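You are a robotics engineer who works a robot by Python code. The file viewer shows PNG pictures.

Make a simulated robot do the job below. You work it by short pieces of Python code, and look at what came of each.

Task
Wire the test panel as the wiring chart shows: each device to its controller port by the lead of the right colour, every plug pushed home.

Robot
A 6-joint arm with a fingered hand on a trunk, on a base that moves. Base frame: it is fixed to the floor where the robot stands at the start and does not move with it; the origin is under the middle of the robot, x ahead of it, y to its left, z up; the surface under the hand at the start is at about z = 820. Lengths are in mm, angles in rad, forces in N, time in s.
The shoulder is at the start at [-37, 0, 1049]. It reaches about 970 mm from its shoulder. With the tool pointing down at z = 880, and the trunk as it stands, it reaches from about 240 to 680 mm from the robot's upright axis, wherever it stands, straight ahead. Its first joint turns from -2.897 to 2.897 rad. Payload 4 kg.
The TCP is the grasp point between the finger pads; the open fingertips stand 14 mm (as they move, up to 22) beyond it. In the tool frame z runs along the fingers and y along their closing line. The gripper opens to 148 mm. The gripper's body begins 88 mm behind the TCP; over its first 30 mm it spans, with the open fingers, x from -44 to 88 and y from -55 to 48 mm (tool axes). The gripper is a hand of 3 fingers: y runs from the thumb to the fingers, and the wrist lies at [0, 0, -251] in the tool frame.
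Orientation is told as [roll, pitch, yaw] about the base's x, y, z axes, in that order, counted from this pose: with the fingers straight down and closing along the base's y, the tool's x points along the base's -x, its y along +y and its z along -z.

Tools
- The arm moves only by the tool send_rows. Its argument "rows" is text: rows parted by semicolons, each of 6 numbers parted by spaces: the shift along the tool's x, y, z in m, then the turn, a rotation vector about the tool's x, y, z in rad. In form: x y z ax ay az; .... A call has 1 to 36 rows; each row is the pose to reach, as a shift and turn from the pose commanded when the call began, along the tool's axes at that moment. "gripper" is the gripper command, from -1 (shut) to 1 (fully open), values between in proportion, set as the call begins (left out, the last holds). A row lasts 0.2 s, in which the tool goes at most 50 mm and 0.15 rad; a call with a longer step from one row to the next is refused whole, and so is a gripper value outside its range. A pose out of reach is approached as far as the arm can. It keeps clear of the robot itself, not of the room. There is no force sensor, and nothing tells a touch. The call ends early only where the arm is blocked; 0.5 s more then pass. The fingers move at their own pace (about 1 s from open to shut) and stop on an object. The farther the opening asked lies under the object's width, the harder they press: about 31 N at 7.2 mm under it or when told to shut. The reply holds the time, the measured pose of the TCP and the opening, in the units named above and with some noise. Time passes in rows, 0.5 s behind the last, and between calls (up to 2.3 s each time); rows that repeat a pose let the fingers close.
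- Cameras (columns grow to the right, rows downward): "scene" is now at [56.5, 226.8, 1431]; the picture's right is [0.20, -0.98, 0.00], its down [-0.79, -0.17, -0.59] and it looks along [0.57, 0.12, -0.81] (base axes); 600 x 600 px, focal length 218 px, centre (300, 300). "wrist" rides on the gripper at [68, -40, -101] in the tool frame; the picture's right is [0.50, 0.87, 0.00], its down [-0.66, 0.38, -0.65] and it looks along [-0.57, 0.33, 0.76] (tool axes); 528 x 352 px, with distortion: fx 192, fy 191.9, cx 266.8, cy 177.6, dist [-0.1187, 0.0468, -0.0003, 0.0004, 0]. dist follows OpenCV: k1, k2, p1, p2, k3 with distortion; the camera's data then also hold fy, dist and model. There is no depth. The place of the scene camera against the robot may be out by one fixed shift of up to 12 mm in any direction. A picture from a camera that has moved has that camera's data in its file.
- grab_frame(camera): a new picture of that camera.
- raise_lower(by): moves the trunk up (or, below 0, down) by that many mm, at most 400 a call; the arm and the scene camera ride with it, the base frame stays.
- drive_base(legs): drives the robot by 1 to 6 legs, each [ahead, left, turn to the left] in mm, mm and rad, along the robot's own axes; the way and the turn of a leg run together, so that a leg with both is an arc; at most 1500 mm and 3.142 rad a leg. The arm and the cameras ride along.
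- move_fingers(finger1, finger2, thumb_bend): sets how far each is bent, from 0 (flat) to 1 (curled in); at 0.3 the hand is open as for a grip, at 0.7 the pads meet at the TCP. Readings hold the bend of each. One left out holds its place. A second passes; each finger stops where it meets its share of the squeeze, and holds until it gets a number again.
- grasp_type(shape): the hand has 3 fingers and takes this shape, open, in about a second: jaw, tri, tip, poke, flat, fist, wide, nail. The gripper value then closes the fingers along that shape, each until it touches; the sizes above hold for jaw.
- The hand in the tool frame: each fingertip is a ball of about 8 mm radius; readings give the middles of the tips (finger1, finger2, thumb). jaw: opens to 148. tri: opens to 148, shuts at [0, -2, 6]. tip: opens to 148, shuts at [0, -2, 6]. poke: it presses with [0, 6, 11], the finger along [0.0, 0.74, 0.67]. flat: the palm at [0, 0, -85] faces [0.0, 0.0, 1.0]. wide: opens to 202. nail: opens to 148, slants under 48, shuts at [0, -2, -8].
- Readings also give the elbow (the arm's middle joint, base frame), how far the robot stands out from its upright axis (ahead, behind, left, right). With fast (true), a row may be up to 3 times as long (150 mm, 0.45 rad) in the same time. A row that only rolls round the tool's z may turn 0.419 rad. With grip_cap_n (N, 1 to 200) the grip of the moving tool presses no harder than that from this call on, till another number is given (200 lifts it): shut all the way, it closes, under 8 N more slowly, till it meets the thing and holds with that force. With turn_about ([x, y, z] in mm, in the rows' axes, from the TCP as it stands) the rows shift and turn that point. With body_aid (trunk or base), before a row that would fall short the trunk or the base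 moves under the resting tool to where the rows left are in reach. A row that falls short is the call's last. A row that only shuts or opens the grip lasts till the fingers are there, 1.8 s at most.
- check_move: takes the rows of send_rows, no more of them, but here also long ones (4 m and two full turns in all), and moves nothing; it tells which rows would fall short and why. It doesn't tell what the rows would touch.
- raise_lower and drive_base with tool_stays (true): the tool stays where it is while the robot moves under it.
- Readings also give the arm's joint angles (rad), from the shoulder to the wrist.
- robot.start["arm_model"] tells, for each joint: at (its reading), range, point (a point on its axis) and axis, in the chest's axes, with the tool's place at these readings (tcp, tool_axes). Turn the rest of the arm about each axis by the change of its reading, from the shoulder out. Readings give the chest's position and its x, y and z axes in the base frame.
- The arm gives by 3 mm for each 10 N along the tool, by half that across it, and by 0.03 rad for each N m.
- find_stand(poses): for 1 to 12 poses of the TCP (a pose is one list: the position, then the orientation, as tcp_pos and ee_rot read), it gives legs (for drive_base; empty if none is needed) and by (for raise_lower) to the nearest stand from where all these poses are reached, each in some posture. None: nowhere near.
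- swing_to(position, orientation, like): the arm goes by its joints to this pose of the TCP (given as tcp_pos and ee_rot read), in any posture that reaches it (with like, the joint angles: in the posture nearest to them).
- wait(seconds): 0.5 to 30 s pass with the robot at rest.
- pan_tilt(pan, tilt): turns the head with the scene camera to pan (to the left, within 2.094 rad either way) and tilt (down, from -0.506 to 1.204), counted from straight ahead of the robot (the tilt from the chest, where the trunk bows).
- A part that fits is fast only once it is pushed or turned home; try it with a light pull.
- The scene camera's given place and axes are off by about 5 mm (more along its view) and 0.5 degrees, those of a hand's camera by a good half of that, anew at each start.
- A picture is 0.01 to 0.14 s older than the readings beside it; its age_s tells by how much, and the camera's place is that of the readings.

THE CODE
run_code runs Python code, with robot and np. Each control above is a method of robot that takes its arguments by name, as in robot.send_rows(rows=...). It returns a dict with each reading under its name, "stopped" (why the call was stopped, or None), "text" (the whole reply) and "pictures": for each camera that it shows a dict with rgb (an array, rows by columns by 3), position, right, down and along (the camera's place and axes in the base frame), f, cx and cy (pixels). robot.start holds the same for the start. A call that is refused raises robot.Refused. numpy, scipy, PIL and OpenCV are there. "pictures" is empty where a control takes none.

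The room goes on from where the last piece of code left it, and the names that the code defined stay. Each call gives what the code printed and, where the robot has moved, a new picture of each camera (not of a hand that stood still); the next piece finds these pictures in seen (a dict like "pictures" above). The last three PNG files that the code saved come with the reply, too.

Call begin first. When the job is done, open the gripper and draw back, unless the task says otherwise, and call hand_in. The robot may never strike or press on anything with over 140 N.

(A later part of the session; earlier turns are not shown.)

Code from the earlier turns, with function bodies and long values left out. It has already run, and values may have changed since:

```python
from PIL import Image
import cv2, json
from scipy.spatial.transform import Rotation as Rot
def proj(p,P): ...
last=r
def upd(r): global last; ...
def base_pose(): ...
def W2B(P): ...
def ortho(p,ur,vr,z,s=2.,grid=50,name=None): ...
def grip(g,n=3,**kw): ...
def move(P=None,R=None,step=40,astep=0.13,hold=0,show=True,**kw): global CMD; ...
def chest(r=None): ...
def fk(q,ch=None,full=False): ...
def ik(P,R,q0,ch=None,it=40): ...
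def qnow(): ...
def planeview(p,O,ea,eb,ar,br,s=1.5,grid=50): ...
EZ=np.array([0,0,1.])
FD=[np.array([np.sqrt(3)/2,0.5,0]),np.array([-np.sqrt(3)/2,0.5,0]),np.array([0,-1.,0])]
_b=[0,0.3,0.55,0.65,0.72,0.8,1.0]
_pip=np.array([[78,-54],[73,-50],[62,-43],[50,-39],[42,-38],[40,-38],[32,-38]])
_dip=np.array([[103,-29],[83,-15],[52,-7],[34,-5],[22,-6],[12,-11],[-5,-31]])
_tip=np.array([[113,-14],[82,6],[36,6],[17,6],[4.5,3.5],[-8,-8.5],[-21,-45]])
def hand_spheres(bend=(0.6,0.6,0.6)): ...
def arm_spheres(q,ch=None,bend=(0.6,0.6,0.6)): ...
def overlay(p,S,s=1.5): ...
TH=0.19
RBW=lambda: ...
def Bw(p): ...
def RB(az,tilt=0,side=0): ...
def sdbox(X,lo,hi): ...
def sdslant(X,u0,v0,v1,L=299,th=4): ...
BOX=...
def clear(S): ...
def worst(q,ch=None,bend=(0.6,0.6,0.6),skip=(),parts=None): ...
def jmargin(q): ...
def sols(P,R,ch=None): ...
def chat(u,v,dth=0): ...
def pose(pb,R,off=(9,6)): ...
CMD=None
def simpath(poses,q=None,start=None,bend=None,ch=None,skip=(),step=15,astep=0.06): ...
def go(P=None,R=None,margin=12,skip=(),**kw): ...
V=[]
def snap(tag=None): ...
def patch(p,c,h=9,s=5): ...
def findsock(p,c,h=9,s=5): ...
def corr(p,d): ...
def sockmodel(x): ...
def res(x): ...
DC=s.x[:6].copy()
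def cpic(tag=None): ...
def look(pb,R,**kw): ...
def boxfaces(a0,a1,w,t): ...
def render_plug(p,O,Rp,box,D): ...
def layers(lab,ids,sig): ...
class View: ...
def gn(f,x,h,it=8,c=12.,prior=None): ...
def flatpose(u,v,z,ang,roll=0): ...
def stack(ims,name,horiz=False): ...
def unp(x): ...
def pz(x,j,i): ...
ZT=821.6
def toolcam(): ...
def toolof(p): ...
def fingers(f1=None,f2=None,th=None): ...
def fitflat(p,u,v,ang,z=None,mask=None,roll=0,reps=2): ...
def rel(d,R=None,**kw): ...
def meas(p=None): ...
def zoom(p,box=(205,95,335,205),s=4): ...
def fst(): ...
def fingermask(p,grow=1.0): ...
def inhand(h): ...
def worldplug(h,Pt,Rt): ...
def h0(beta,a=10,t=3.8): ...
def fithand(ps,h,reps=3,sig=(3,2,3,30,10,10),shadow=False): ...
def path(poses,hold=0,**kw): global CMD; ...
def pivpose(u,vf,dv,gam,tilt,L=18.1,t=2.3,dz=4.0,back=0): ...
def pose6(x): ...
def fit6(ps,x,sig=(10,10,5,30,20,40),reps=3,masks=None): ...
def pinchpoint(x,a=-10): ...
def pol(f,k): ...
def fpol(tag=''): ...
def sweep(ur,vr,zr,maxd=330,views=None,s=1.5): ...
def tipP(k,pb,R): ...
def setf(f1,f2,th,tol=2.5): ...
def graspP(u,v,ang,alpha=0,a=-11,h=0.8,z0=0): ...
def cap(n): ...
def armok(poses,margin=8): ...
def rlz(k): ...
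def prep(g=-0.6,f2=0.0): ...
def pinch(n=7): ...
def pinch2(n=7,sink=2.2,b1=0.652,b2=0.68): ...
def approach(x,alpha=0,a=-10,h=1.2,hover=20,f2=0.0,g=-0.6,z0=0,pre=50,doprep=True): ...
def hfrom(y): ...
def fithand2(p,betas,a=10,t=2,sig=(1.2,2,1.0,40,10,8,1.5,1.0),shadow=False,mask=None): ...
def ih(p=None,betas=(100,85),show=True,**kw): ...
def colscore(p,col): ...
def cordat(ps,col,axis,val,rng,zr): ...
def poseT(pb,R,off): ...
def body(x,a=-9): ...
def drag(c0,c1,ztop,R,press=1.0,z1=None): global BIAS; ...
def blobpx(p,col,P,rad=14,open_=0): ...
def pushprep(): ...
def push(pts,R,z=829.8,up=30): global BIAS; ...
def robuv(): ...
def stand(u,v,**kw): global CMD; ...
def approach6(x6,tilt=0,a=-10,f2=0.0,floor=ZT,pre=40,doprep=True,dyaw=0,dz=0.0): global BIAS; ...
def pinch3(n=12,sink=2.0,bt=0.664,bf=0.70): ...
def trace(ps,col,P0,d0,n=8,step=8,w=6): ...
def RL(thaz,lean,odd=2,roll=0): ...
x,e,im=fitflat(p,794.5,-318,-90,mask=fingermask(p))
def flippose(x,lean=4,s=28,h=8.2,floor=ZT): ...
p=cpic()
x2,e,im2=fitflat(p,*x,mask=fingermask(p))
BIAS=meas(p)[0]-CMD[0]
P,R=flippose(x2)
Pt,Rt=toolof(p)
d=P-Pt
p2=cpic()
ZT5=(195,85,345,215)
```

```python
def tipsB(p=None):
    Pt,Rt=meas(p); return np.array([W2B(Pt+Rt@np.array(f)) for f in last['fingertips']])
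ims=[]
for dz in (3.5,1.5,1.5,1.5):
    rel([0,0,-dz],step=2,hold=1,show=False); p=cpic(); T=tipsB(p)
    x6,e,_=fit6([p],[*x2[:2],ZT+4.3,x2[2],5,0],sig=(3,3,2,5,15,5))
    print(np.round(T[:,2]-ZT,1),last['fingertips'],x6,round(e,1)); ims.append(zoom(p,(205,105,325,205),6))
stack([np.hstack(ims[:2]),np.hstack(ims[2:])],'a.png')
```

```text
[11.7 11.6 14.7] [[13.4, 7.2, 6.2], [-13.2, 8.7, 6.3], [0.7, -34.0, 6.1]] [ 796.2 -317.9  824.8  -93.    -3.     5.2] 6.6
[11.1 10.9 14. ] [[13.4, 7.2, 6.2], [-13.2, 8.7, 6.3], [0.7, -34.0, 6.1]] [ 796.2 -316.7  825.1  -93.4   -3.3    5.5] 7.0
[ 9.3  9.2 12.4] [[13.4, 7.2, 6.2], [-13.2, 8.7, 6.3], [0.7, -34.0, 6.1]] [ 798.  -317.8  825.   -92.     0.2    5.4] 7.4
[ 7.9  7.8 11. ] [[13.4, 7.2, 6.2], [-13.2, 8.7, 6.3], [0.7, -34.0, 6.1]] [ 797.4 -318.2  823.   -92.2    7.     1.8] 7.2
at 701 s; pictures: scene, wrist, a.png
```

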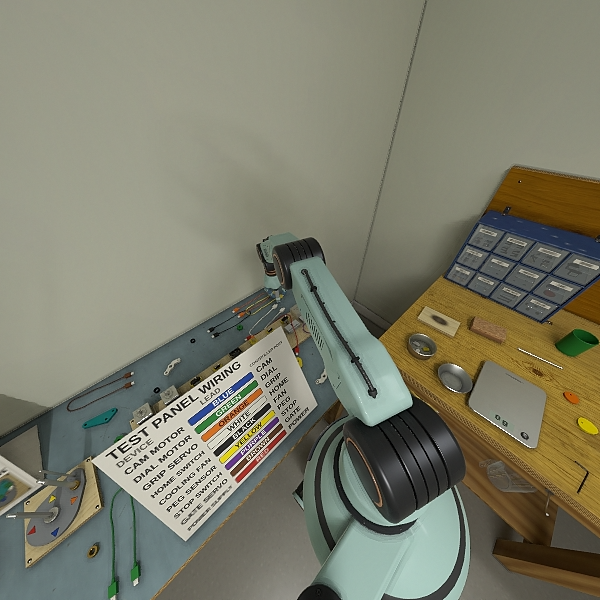

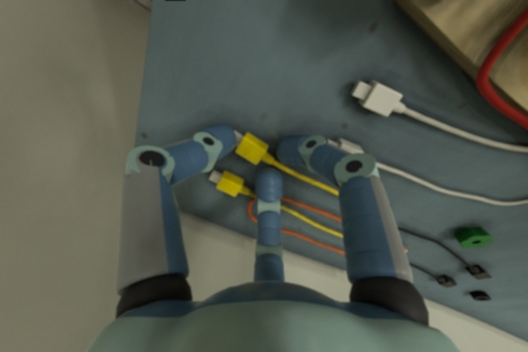

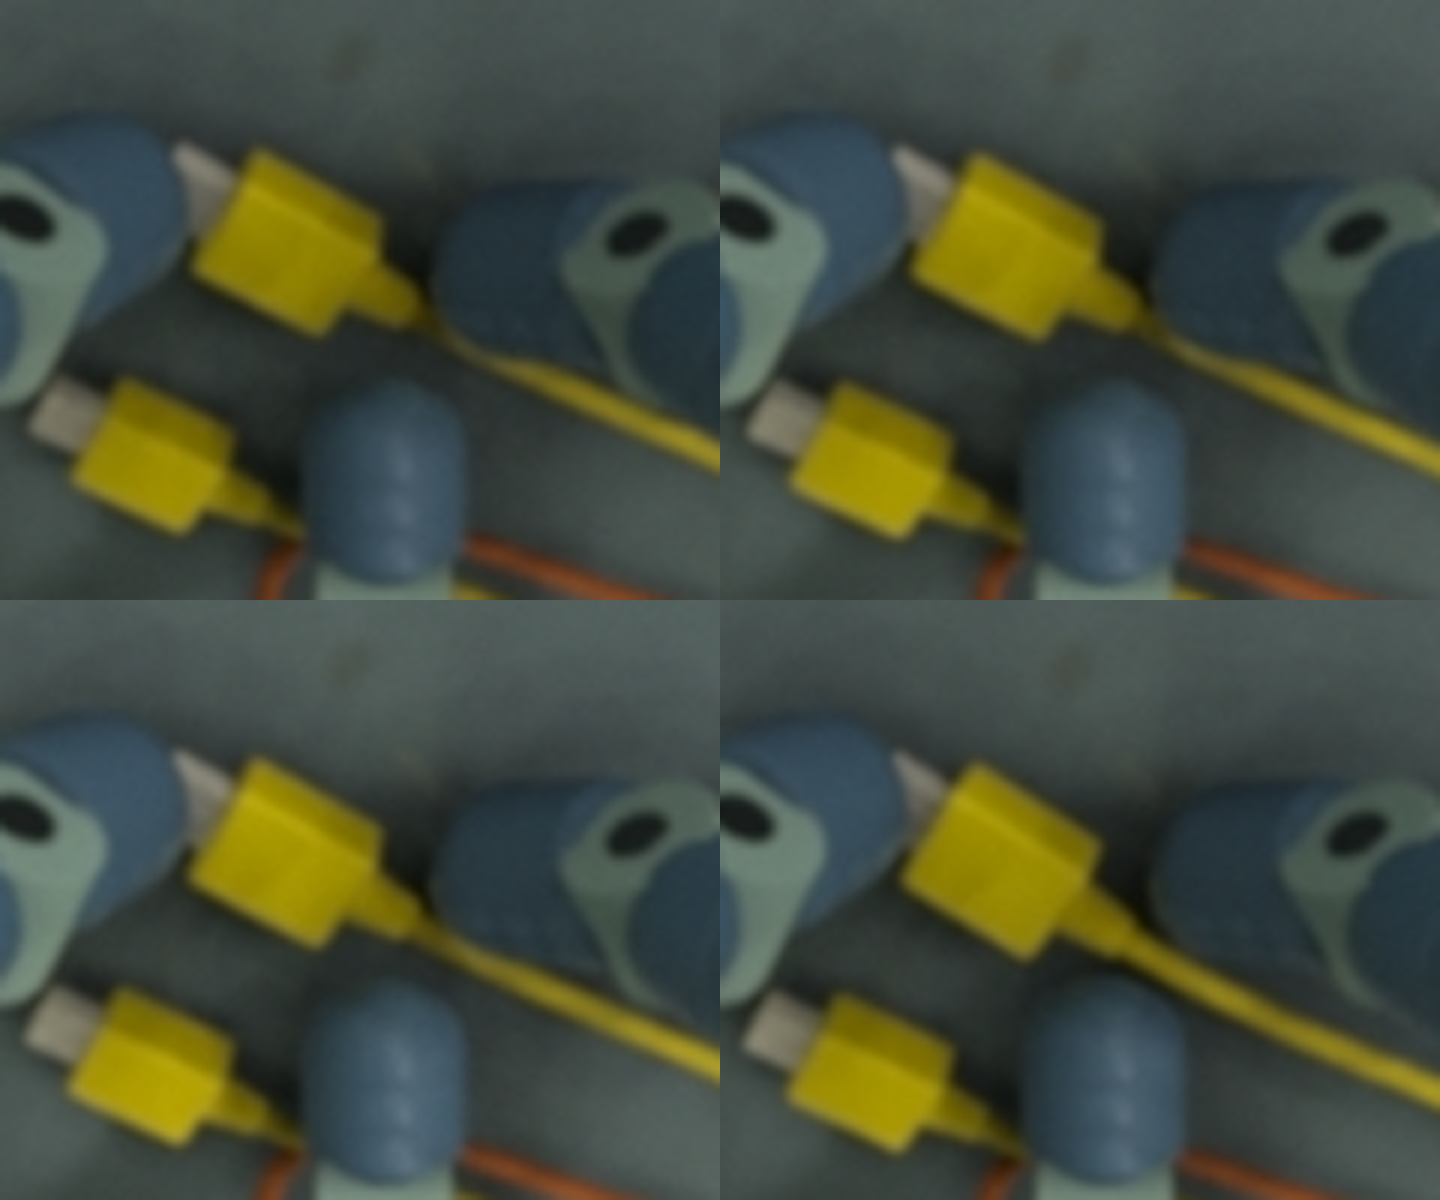

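```python
def about(off,R2,d=(0,0,0)):
    P0,R0=base_pose(); return P0+R0@np.array(off,float)-R2@np.array(off,float)+np.array(d,float),R2
ims=[ims[-1]]
for lean in (2.5,1,-0.5):
    move(*about([0,7,6],RL(x2[2],lean)),hold=2,show=False); p=cpic(); T=tipsB(p)
    x6,e,_=fit6([p],[*x2[:2],ZT+4.3,x2[2],12,0],sig=(3,3,.3,5,15,5))
    print(np.round(T[:,2]-ZT,1),last['fingertips'],x6,round(e,1)); ims.append(zoom(p,(205,105,325,205),6))
stack([np.hstack(ims[:2]),np.hstack(ims[2:])],'a.png')
```

```text
[8.3 8.2 9.2] [[13.4, 7.2, 6.2], [-13.2, 8.7, 6.3], [-0.6, -33.7, 7.1]] [ 795.9 -315.9  825.5  -92.2   12.     0.2] 6.7
[7.2 7.1 8. ] [[13.4, 7.2, 6.2], [-13.2, 8.7, 6.3], [-0.6, -31.8, 6.3]] [ 796.1 -312.3  826.1  -91.9    4.8    4.8] 6.9
[7.5 7.4 7.4] [[13.4, 7.2, 6.2], [-13.2, 8.7, 6.3], [0.3, -34.0, 5.8]] [ 795.6 -312.   825.6  -89.9   -3.1    6.6] 7.8
at 705 s; pictures: scene, wrist, a.png
```

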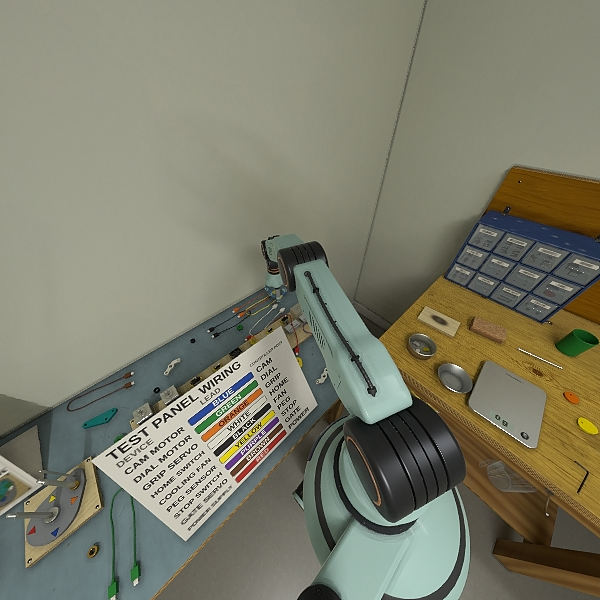

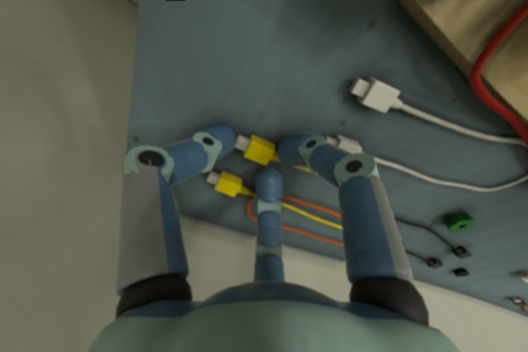

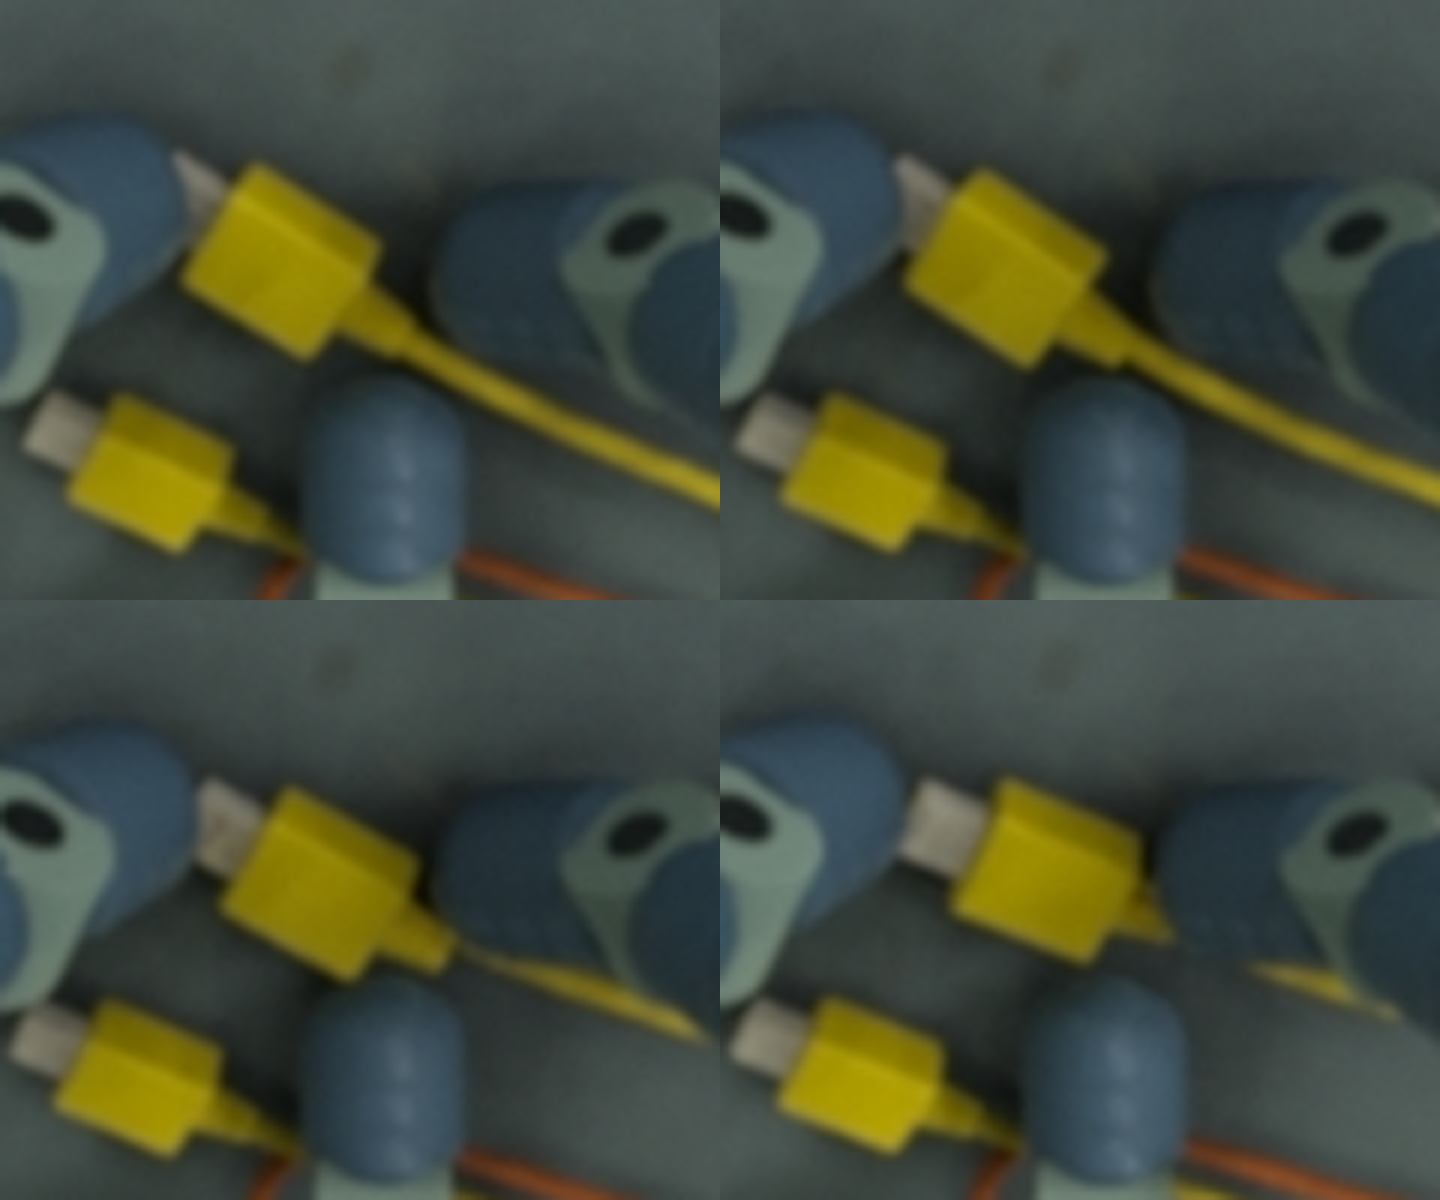

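```python
rel([0,0,14],RL(-90,4),step=5,hold=1,show=False)
fingers(0.66,0.66,0.582); upd(robot.wait(seconds=0.4)); print(last['fingertips'])
rel(Bw([0,0,12]),step=8,hold=2,show=False)
p=cpic(); x2,e,im2=fitflat(p,795.6,-312,-90,mask=fingermask(p)); print(x2,e)
P,R=flippose(x2,lean=4,s=27,h=7.4)
Pt,Rt=toolof(p); d=P-Pt; d[2]=P[2]-meas(p)[0][2]
rel(d+[0,0,7],R,step=10,hold=2,show=False)
ims=[]
for dz in (0,4,2,1):
    if dz: rel([0,0,-dz],step=2,hold=1,show=False)
    p=cpic(); T=tipsB(p)
    x6,e,_=fit6([p],[*x2[:2],ZT+4.3,x2[2],8,0],sig=(3,3,.3,5,15,5))
    print(np.round(T[:,2]-ZT,1),np.round(T[2],1),x6,round(e,1)); ims.append(zoom(p,(205,105,325,205),6))
stack([np.hstack(ims[:2]),np.hstack(ims[2:])],'a.png')
```

```text
Traceback (most recent call last):
  File "code99", line 2, in <module>
    fingers(0.66,0.66,0.582); upd(robot.wait(seconds=0.4)); print(last['fingertips'])
                                  ~~~~~~~~~~^^^^^^^^^^^^^
Refused: 0.4 is not a number from 0.5 to 30
at 707 s; pictures: scene, wrist
```

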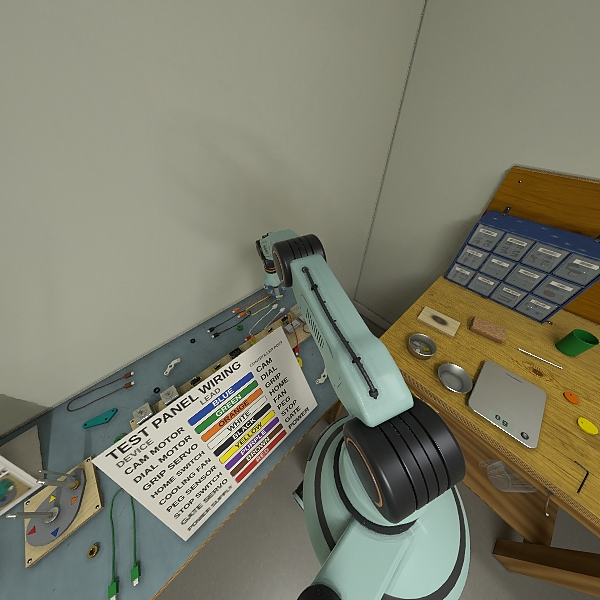

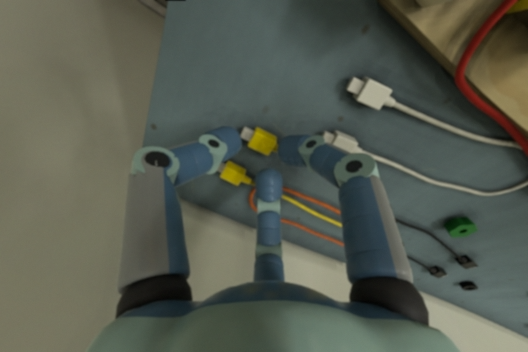

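```python
print(last['fingertips'])
rel(Bw([0,4,12]),step=8,hold=2,show=False)
p=cpic(); x2,e,im2=fitflat(p,795.6,-312,-90,mask=fingermask(p)); print(x2,e)
P,R=flippose(x2,lean=4,s=27,h=7.4)
Pt,Rt=toolof(p); d=P-Pt; d[2]=P[2]-meas(p)[0][2]
rel(d+[0,0,7],R,step=10,hold=2,show=False)
ims=[]
for dz in (0,4,2,1):
    if dz: rel([0,0,-dz],step=2,hold=1,show=False)
    p=cpic(); T=tipsB(p)
    x6,e,_=fit6([p],[*x2[:2],ZT+4.3,x2[2],8,0],sig=(3,3,.3,5,15,5))
    print(np.round(T[:,2]-ZT,1),np.round(T[2],1),x6,round(e,1)); ims.append(zoom(p,(205,105,325,205),6))
stack([np.hstack(ims[:2]),np.hstack(ims[2:])],'a.png')
```

```text
[[13.4, 7.2, 6.2], [-14.0, 6.6, 5.4], [-0.6, -30.1, 5.9]]
[ 795.6 -312.2  -87.3] 7.688839838904755
[13.8 14.6 16.6] [ 796.8 -317.7  838.2] [ 795.8 -312.4  825.7  -88.4   -1.4    6.3] 6.8
[10.  10.8 12.9] [ 796.8 -317.7  834.5] [ 794.5 -311.8  825.7  -88.8    1.9    7.4] 6.2
[ 9.4 10.3 12.4] [ 797.  -318.9  834. ] [ 796.  -312.   825.9  -88.2    9.1    5.8] 6.6
[ 8.4  9.3 11.5] [ 796.6 -319.2  833.1] [ 794.6 -312.2  825.8  -88.    13.4    6.6] 5.8
at 711 s; pictures: scene, wrist, a.png
```

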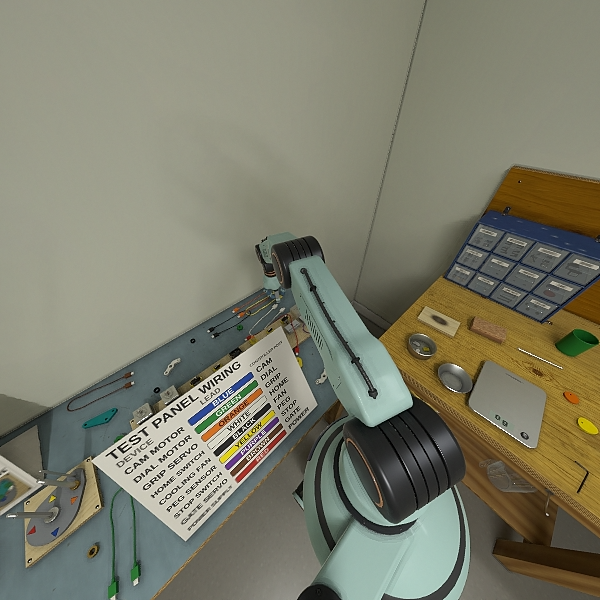

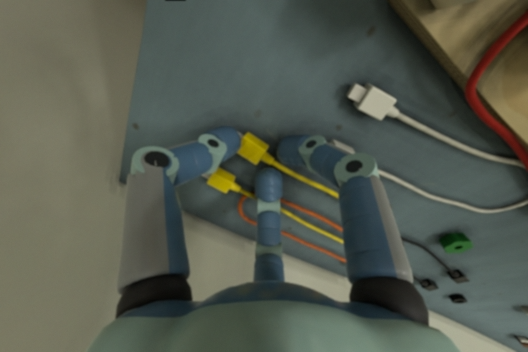

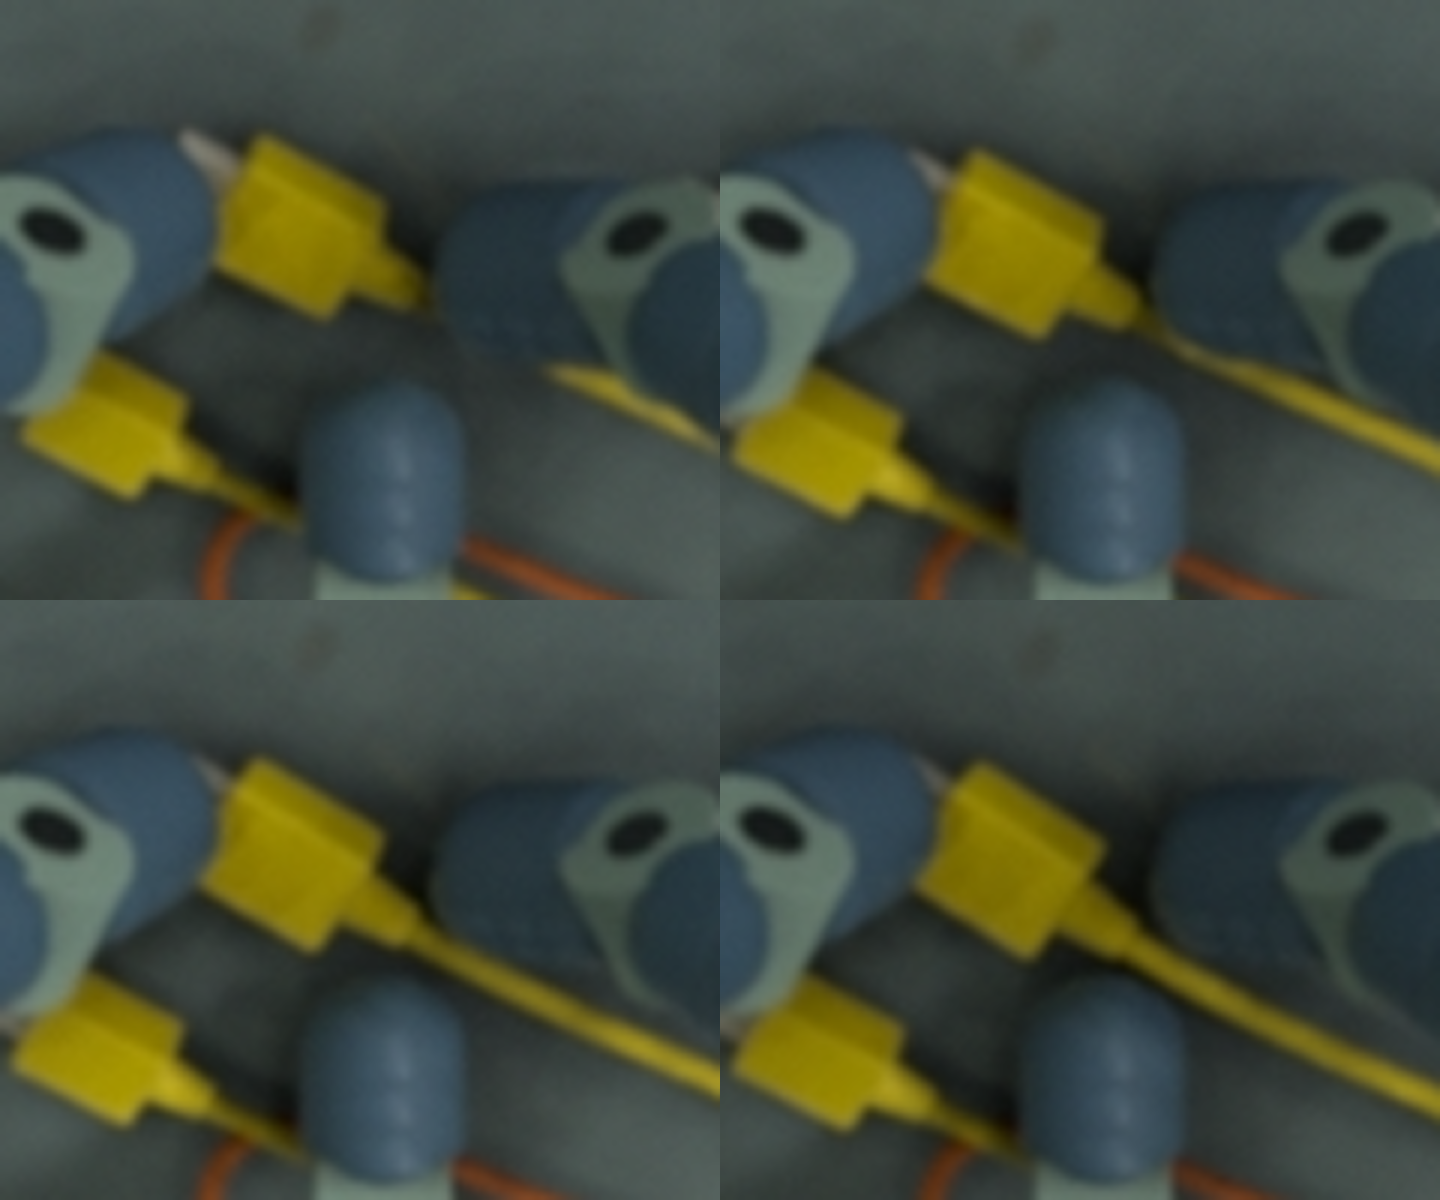

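```python
move(*about([0,7,6],RL(x2[2],4.7),(0,0,-1.2)),hold=1,show=False,grip_cap_n=15)
ims=[]
def shot(tag=''):
    p=cpic(); ims.append(zoom(p,(205,105,325,205),6)); print(tag,np.round(tipsB(p)[:,2]-ZT,1),last['bend'],last['fingertips']); return p
shot('low')
fingers(0.70,0.70,None); upd(robot.wait(seconds=0.5)); shot('pair')
move(*about([0,4,6],RL(x2[2],15),(0,0,1)),astep=0.05,hold=1,show=False); shot('15')
move(*about([0,4,6],RL(x2[2],30),(0,0,1.5)),astep=0.05,hold=1,show=False); shot('30')
stack([np.hstack(ims[:2]),np.hstack(ims[2:])],'a.png')
```

```text
low [ 8.2  8.6 10.3] [0.66, 0.66, 0.59] [[13.4, 7.2, 6.2], [-13.8, 8.6, 6.0], [0.3, -30.1, 7.3]]
pair [ 9.3  7.7 11.4] [0.69, 0.68, 0.58] [[7.2, 3.3, 5.6], [-10.2, 4.5, 7.2], [0.0, -31.0, 6.4]]
15 [ 6.7  6.9 15.9] [0.71, 0.69, 0.58] [[5.5, 5.1, 6.1], [-9.6, 3.4, 6.4], [0.2, -31.2, 6.3]]
30 [10.1 14.9 27.2] [0.7, 0.71, 0.58] [[7.6, 2.9, 6.3], [-9.3, -1.1, 3.1], [0.2, -31.2, 6.3]]
at 718 s; pictures: scene, wrist, a.png
```

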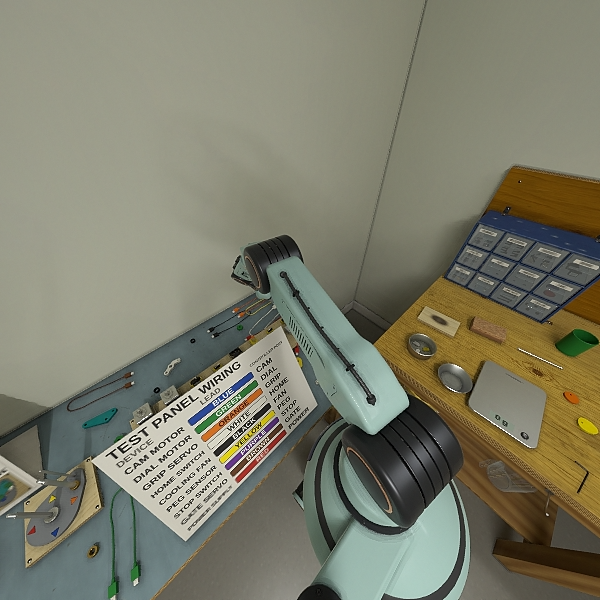

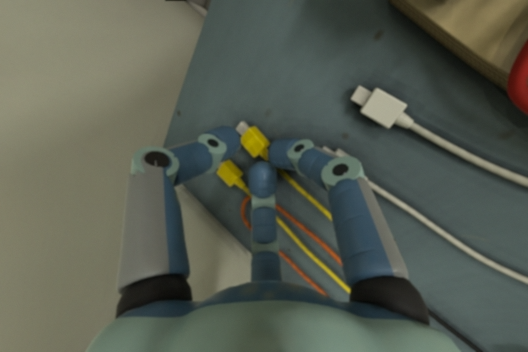

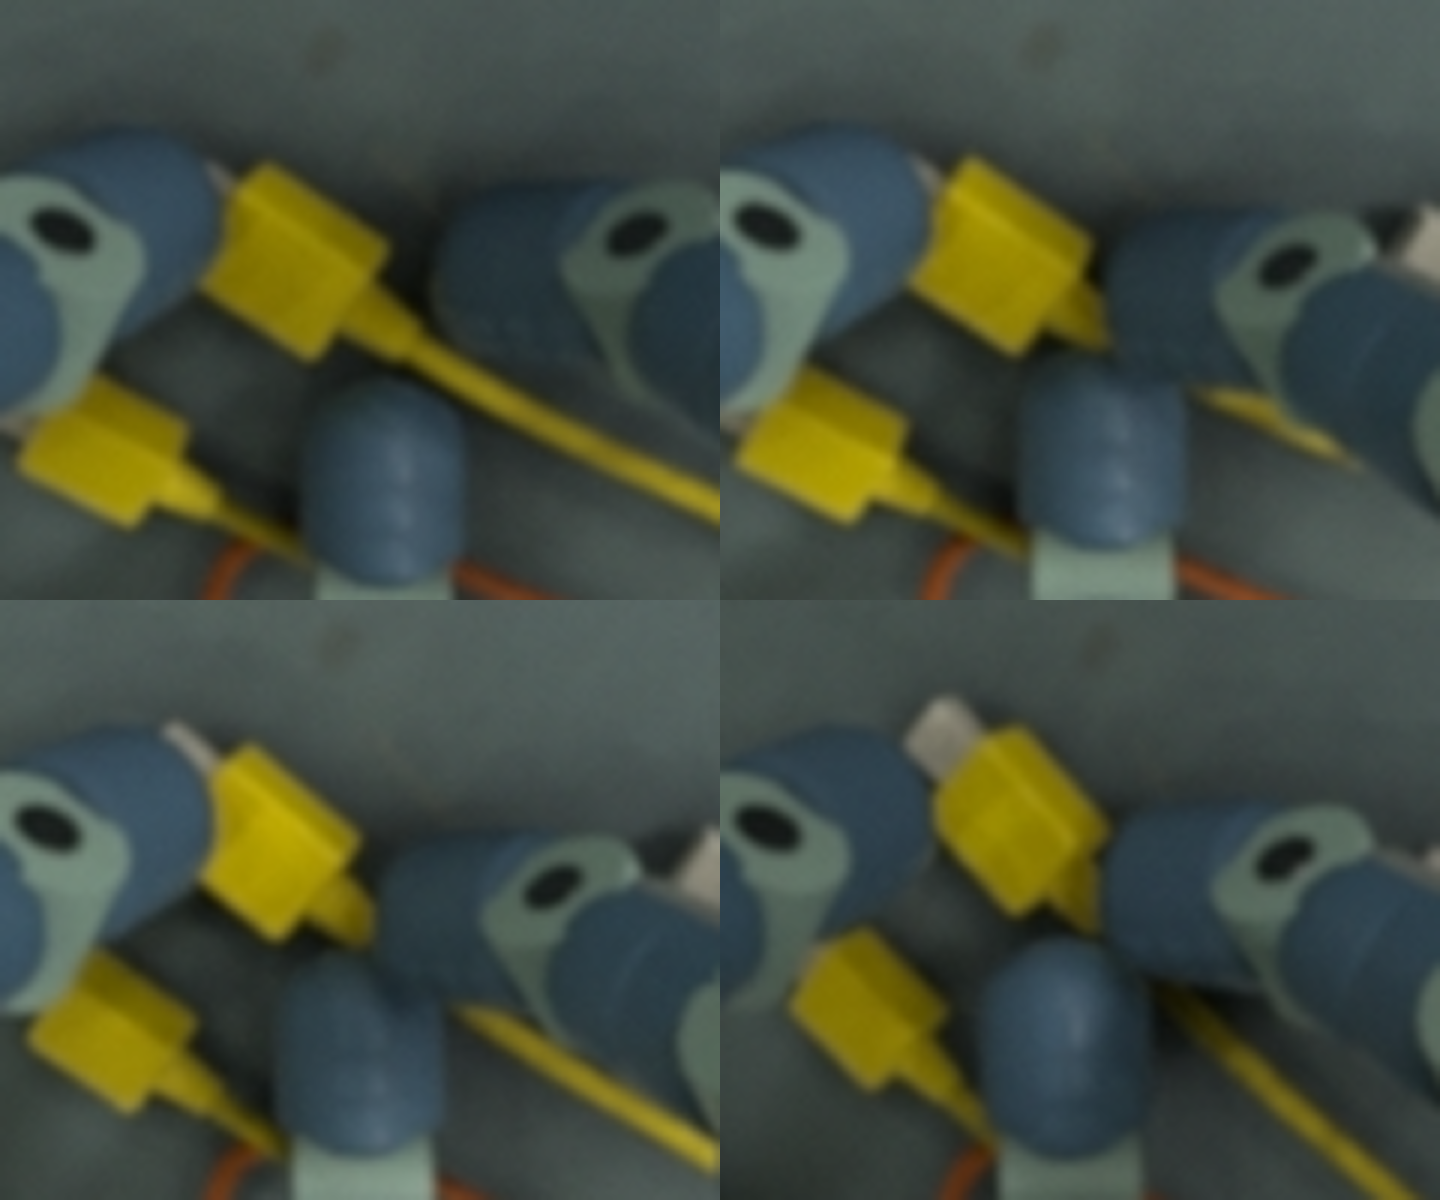

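```python
ims=[]
fingers(None,None,0.62); rel([0,0,6],step=2,hold=1,show=False); shot('a')
fingers(None,None,0.66); rel([0,0,6],step=2,hold=1,show=False); shot('b')
fingers(None,None,0.68); rel([0,0,8],step=2,hold=1,show=False); shot('c')
fingers(None,None,0.695); rel([0,0,10],step=3,hold=1,show=False); shot('d')
stack([np.hstack(ims[:2]),np.hstack(ims[2:])],'a.png')
```

```text
a [15.2 19.8 28.4] [0.7, 0.71, 0.62] [[7.1, 4.0, 5.4], [-9.3, -1.1, 3.1], [0.1, -22.7, 5.6]]
b [21.4 26.  31.3] [0.7, 0.71, 0.66] [[7.1, 4.0, 5.4], [-9.3, -1.1, 3.1], [-0.7, -16.6, 5.9]]
c [29.2 33.4 36. ] [0.7, 0.71, 0.68] [[7.1, 4.0, 5.4], [-8.0, -0.1, 3.0], [0.1, -11.2, 6.4]]
d [39.7 43.9 47.2] [0.7, 0.71, 0.69] [[7.1, 4.0, 5.4], [-8.0, -0.1, 3.0], [-0.6, -10.9, 5.4]]
at 725 s; pictures: scene, wrist, a.png
```

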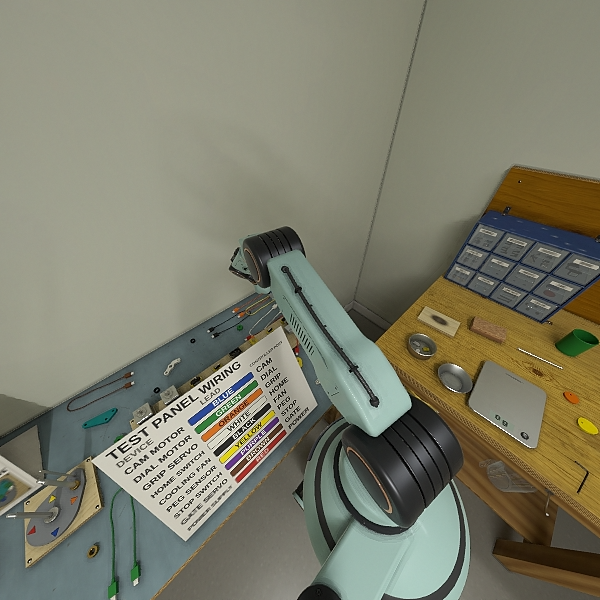

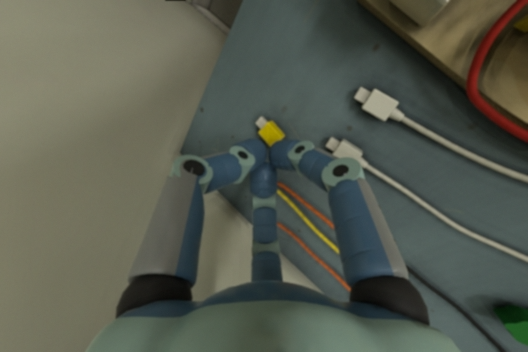

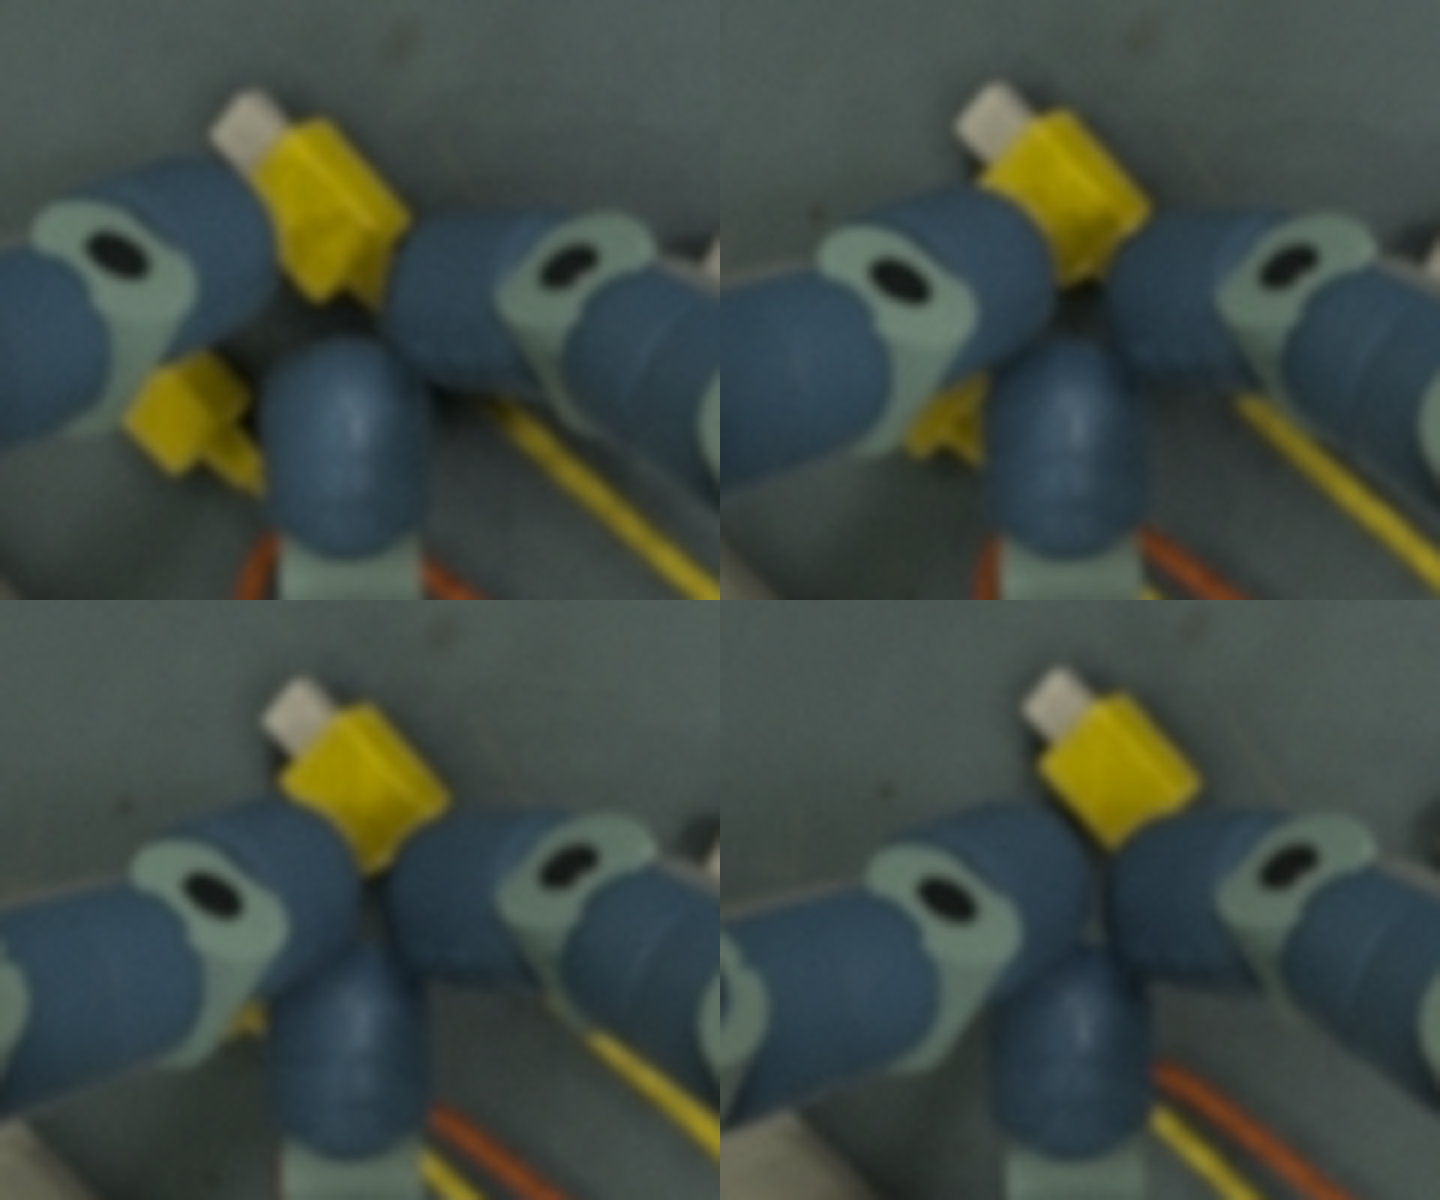

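```python
print(type(V),len(V))
ps=[corr(q,DC) for q in (V[-8:] if isinstance(V,list) else list(V.values())[-8:])]
outs=[]
for q in ps:
    x6,e,im=fit6([q],[795.5,-312,ZT+4.3,-88,7,0],sig=(3,3,.3,5,15,5))
    Pt,Rt=toolof(q); T=np.array([W2B(Pt+Rt@np.array(f)) for f in q['r']['fingertips']])
    print(x6,round(e,1),np.round(T[0]-[0,0,ZT],1),np.round(T[1]-[0,0,ZT],1)); outs.append(im[0])
stack([np.hstack([cv2.resize(i[:,:i.shape[1]//2],(400,400)) for i in outs[:4]]),np.hstack([cv2.resize(i[:,:i.shape[1]//2],(400,400)) for i in outs[4:]])],'a.png')
stack([zoom(q,(235,125,315,195),11) for q in ps[1:3]],'b.png',True)
```

```text
<class 'list'> 224
[ 796.3 -312.8  825.9  -88.2   14.6    7.6] 6.7 [ 782.4 -283.9    8.4] [ 809.5 -281.2    8.7]
[ 796.  -314.7  825.8  -93.7    6.3    7.2] 7.4 [ 788.2 -287.     9. ] [ 805.5 -285.1    7.4]
[ 794.1 -316.1  826.8  -94.9    6.5   14. ] 8.2 [ 788.2 -285.2    7. ] [ 803.3 -286.1    7.2]
[ 796.3 -316.1  826.4  -98.5   -3.3    5.6] 6.5 [ 788.2 -286.3   10.2] [ 805.2 -287.3   15. ]
[ 795.4 -317.3  825.6  -98.1   -3.3  -13.9] 7.3 [ 787.4 -286.2   15.1] [ 804.  -288.6   19.7]
[ 794.5 -317.1  825.5 -100.9  -10.5  -17. ] 12.3 [ 786.7 -285.6   21.4] [ 803.3 -288.1   26. ]
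[ 795.6 -317.4  826.2 -100.5   -6.8   -5.7] 10.0 [ 787.6 -286.    29.1] [ 802.8 -287.5   33.3]
[ 794.4 -316.4  826.5 -100.7  -10.7    2.8] 8.0 [ 787.1 -285.4   39.8] [ 802.3 -287.    44. ]
at 725 s; pictures: a.png, b.png
```

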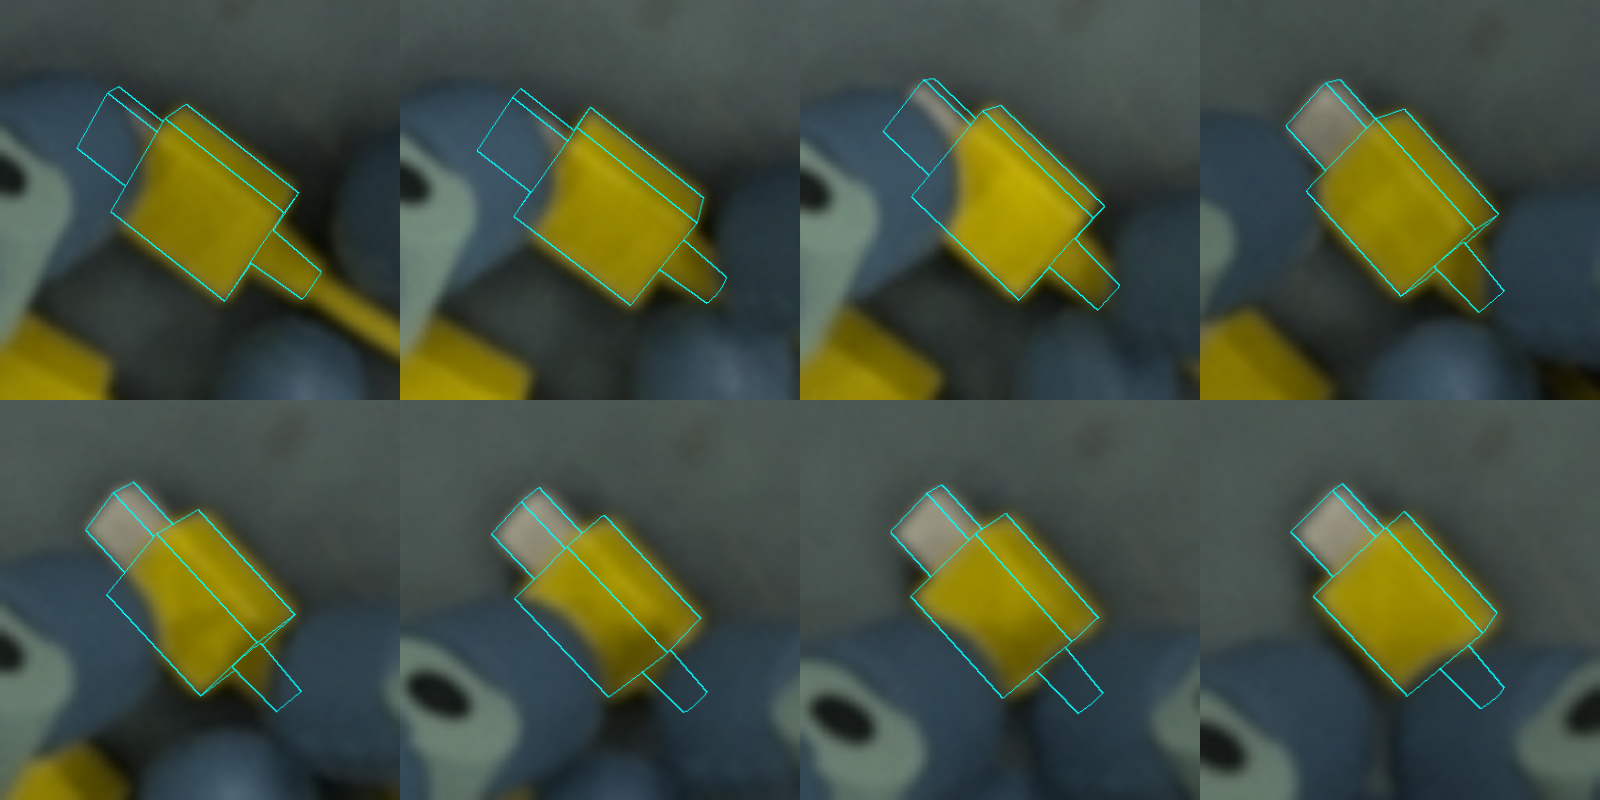

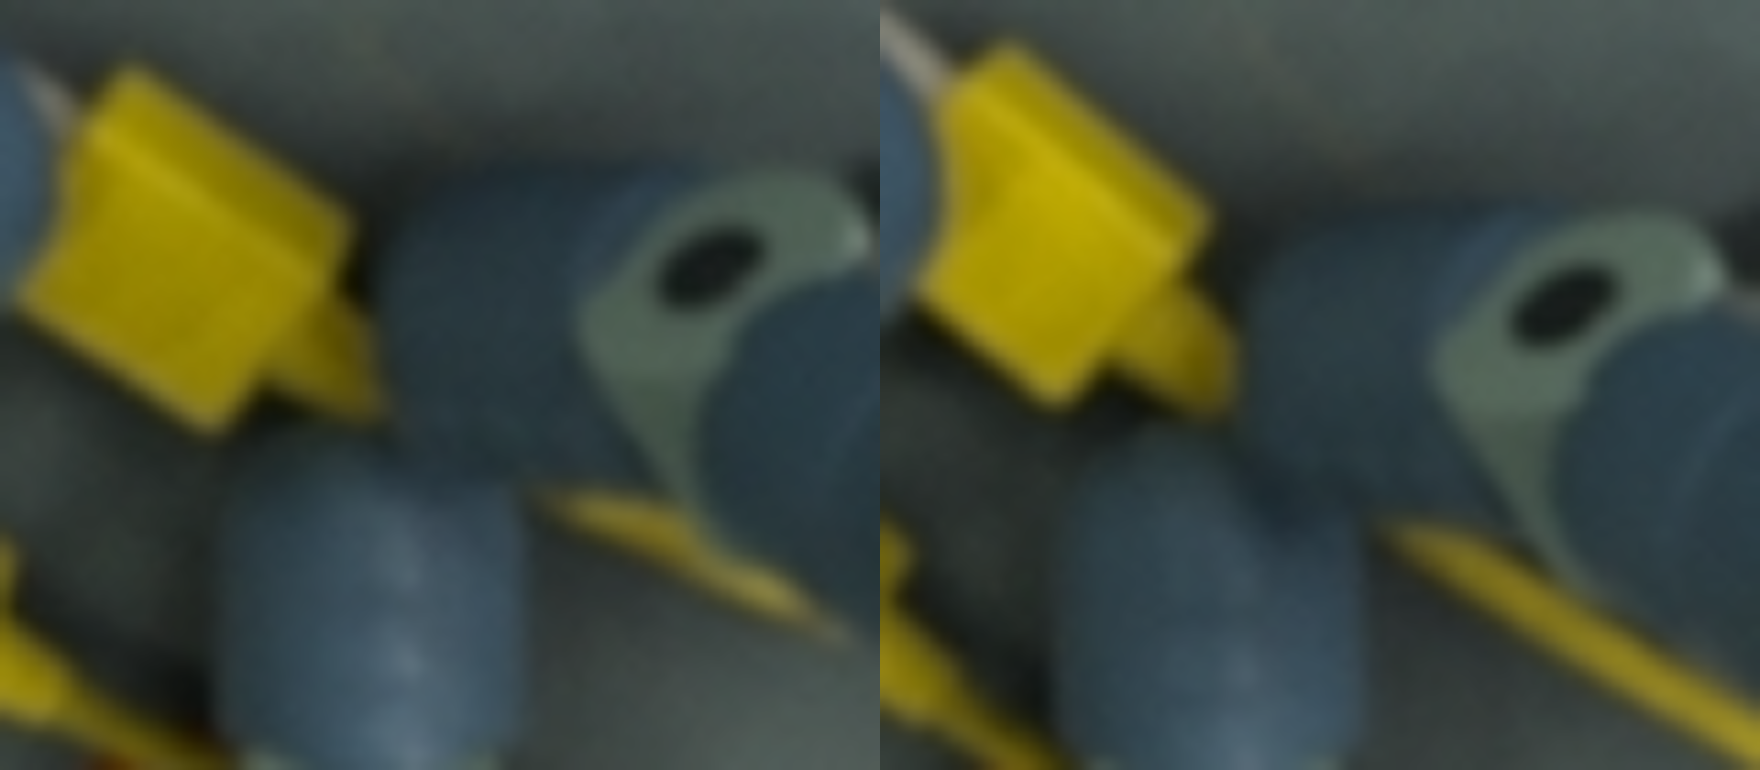

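```python
def fshift(p,p0,box):
    x0,y0,x1,y1=box; a=p0['rgb'][y0:y1,x0:x1].astype(np.float32).mean(2); b=p['rgb'][y0:y1,x0:x1].astype(np.float32).mean(2)
    W=np.eye(2,3,dtype=np.float32)
    try: _,W=cv2.findTransformECC(a,b,W,cv2.MOTION_TRANSLATION,(3,60,1e-5),None,1)
    except Exception: return np.array([np.nan,np.nan])
    return W[:,2].astype(float)
def dipbox(p,k,h=7):
    f=np.array(p['r']['fingertips'][k]); Pt,Rt=toolof(p); d=FD[k]; X=d*(f@d+17)+EZ*-5
    if k!=1: X=X+np.cross(EZ,d)*(8 if k==2 else -8)
    q=proj(p,Pt+Rt@X).astype(int); return (q[0]-h,q[1]-h,q[0]+h,q[1]+h)
grip(-0.75,3,grip_cap_n=200)
R=RL(-90,0)
go(poseT([770,-345,ZT+30],R,[0,0,6]),R,hold=1,show=False,margin=5)
fingers(0.66,0.66,0.66)
BIAS=meas()[0]-CMD[0]
move(poseT([770,-345,ZT+10],R,[0,0,6])-BIAS,R,step=5,hold=2,show=False)
p0=cpic(); bx=[dipbox(p0,k) for k in range(3)]; print(bx)
im=p0['rgb'].copy()
for b in bx: cv2.rectangle(im,b[:2],b[2:],(255,0,0),1)
Image.fromarray(cv2.resize(im[100:260,160:380],None,fx=5,fy=5)).save('a.png')
for i in range(9):
    rel([0,0,-0.6],hold=1,show=False); p=cpic()
    print('cmd %.1f cam %.1f tcp %.1f'%(CMD[0][2]-6-ZT,toolof(p)[0][2]-6-ZT,last['tcp_pos'][2]-6-ZT),[np.round(fshift(p,p0,b),2).tolist() for b in bx],np.round(fshift(p,p0,(340,20,480,110)),2))
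rel([0,0,25],step=8,show=False)
```

```text
[(np.int64(302), np.int64(132), np.int64(316), np.int64(146)), (np.int64(261), np.int64(194), np.int64(275), np.int64(208)), (np.int64(221), np.int64(131), np.int64(235), np.int64(145))]
cmd 8.1 cam 9.4 tcp 9.2 [[-0.04, 0.03], [-3.25, -0.83], [0.03, -0.01]] [-0.8  2.2]
cmd 7.5 cam 8.2 tcp 7.6 [[-0.02, -0.03], [-3.25, -1.02], [-0.02, -0.02]] [1.1 2.7]
cmd 6.9 cam 8.4 tcp 7.7 [[-0.02, -0.01], [-2.31, -0.75], [-0.02, -0.02]] [1.1 2.6]
cmd 6.3 cam 7.2 tcp 6.9 [[0.0, -0.03], [-2.29, -0.63], [0.05, 0.0]] [2.5 3. ]
cmd 5.7 cam 7.2 tcp 6.9 [[-0.92, -0.51], [-2.29, -0.84], [-0.06, -0.1]] [2.5 3.1]
cmd 5.1 cam 7.8 tcp 7.9 [[-1.55, 0.1], [-0.47, -1.7], [-0.08, -0.12]] [2.4 2.2]
cmd 4.5 cam 6.7 tcp 6.8 [[-0.52, 0.15], [-0.49, 0.02], [-0.07, -0.1]] [3.3 3.4]
cmd 3.9 cam 7.3 tcp 7.9 [[-1.53, 0.65], [0.15, -1.82], [-0.16, -0.25]] [3.6 3.2]
cmd 3.3 cam 7.1 tcp 7.9 [[nan, nan], [-1.55, 1.0], [0.98, -0.09]] [3.5 2.2]
at 738 s; pictures: scene, wrist, a.png
```

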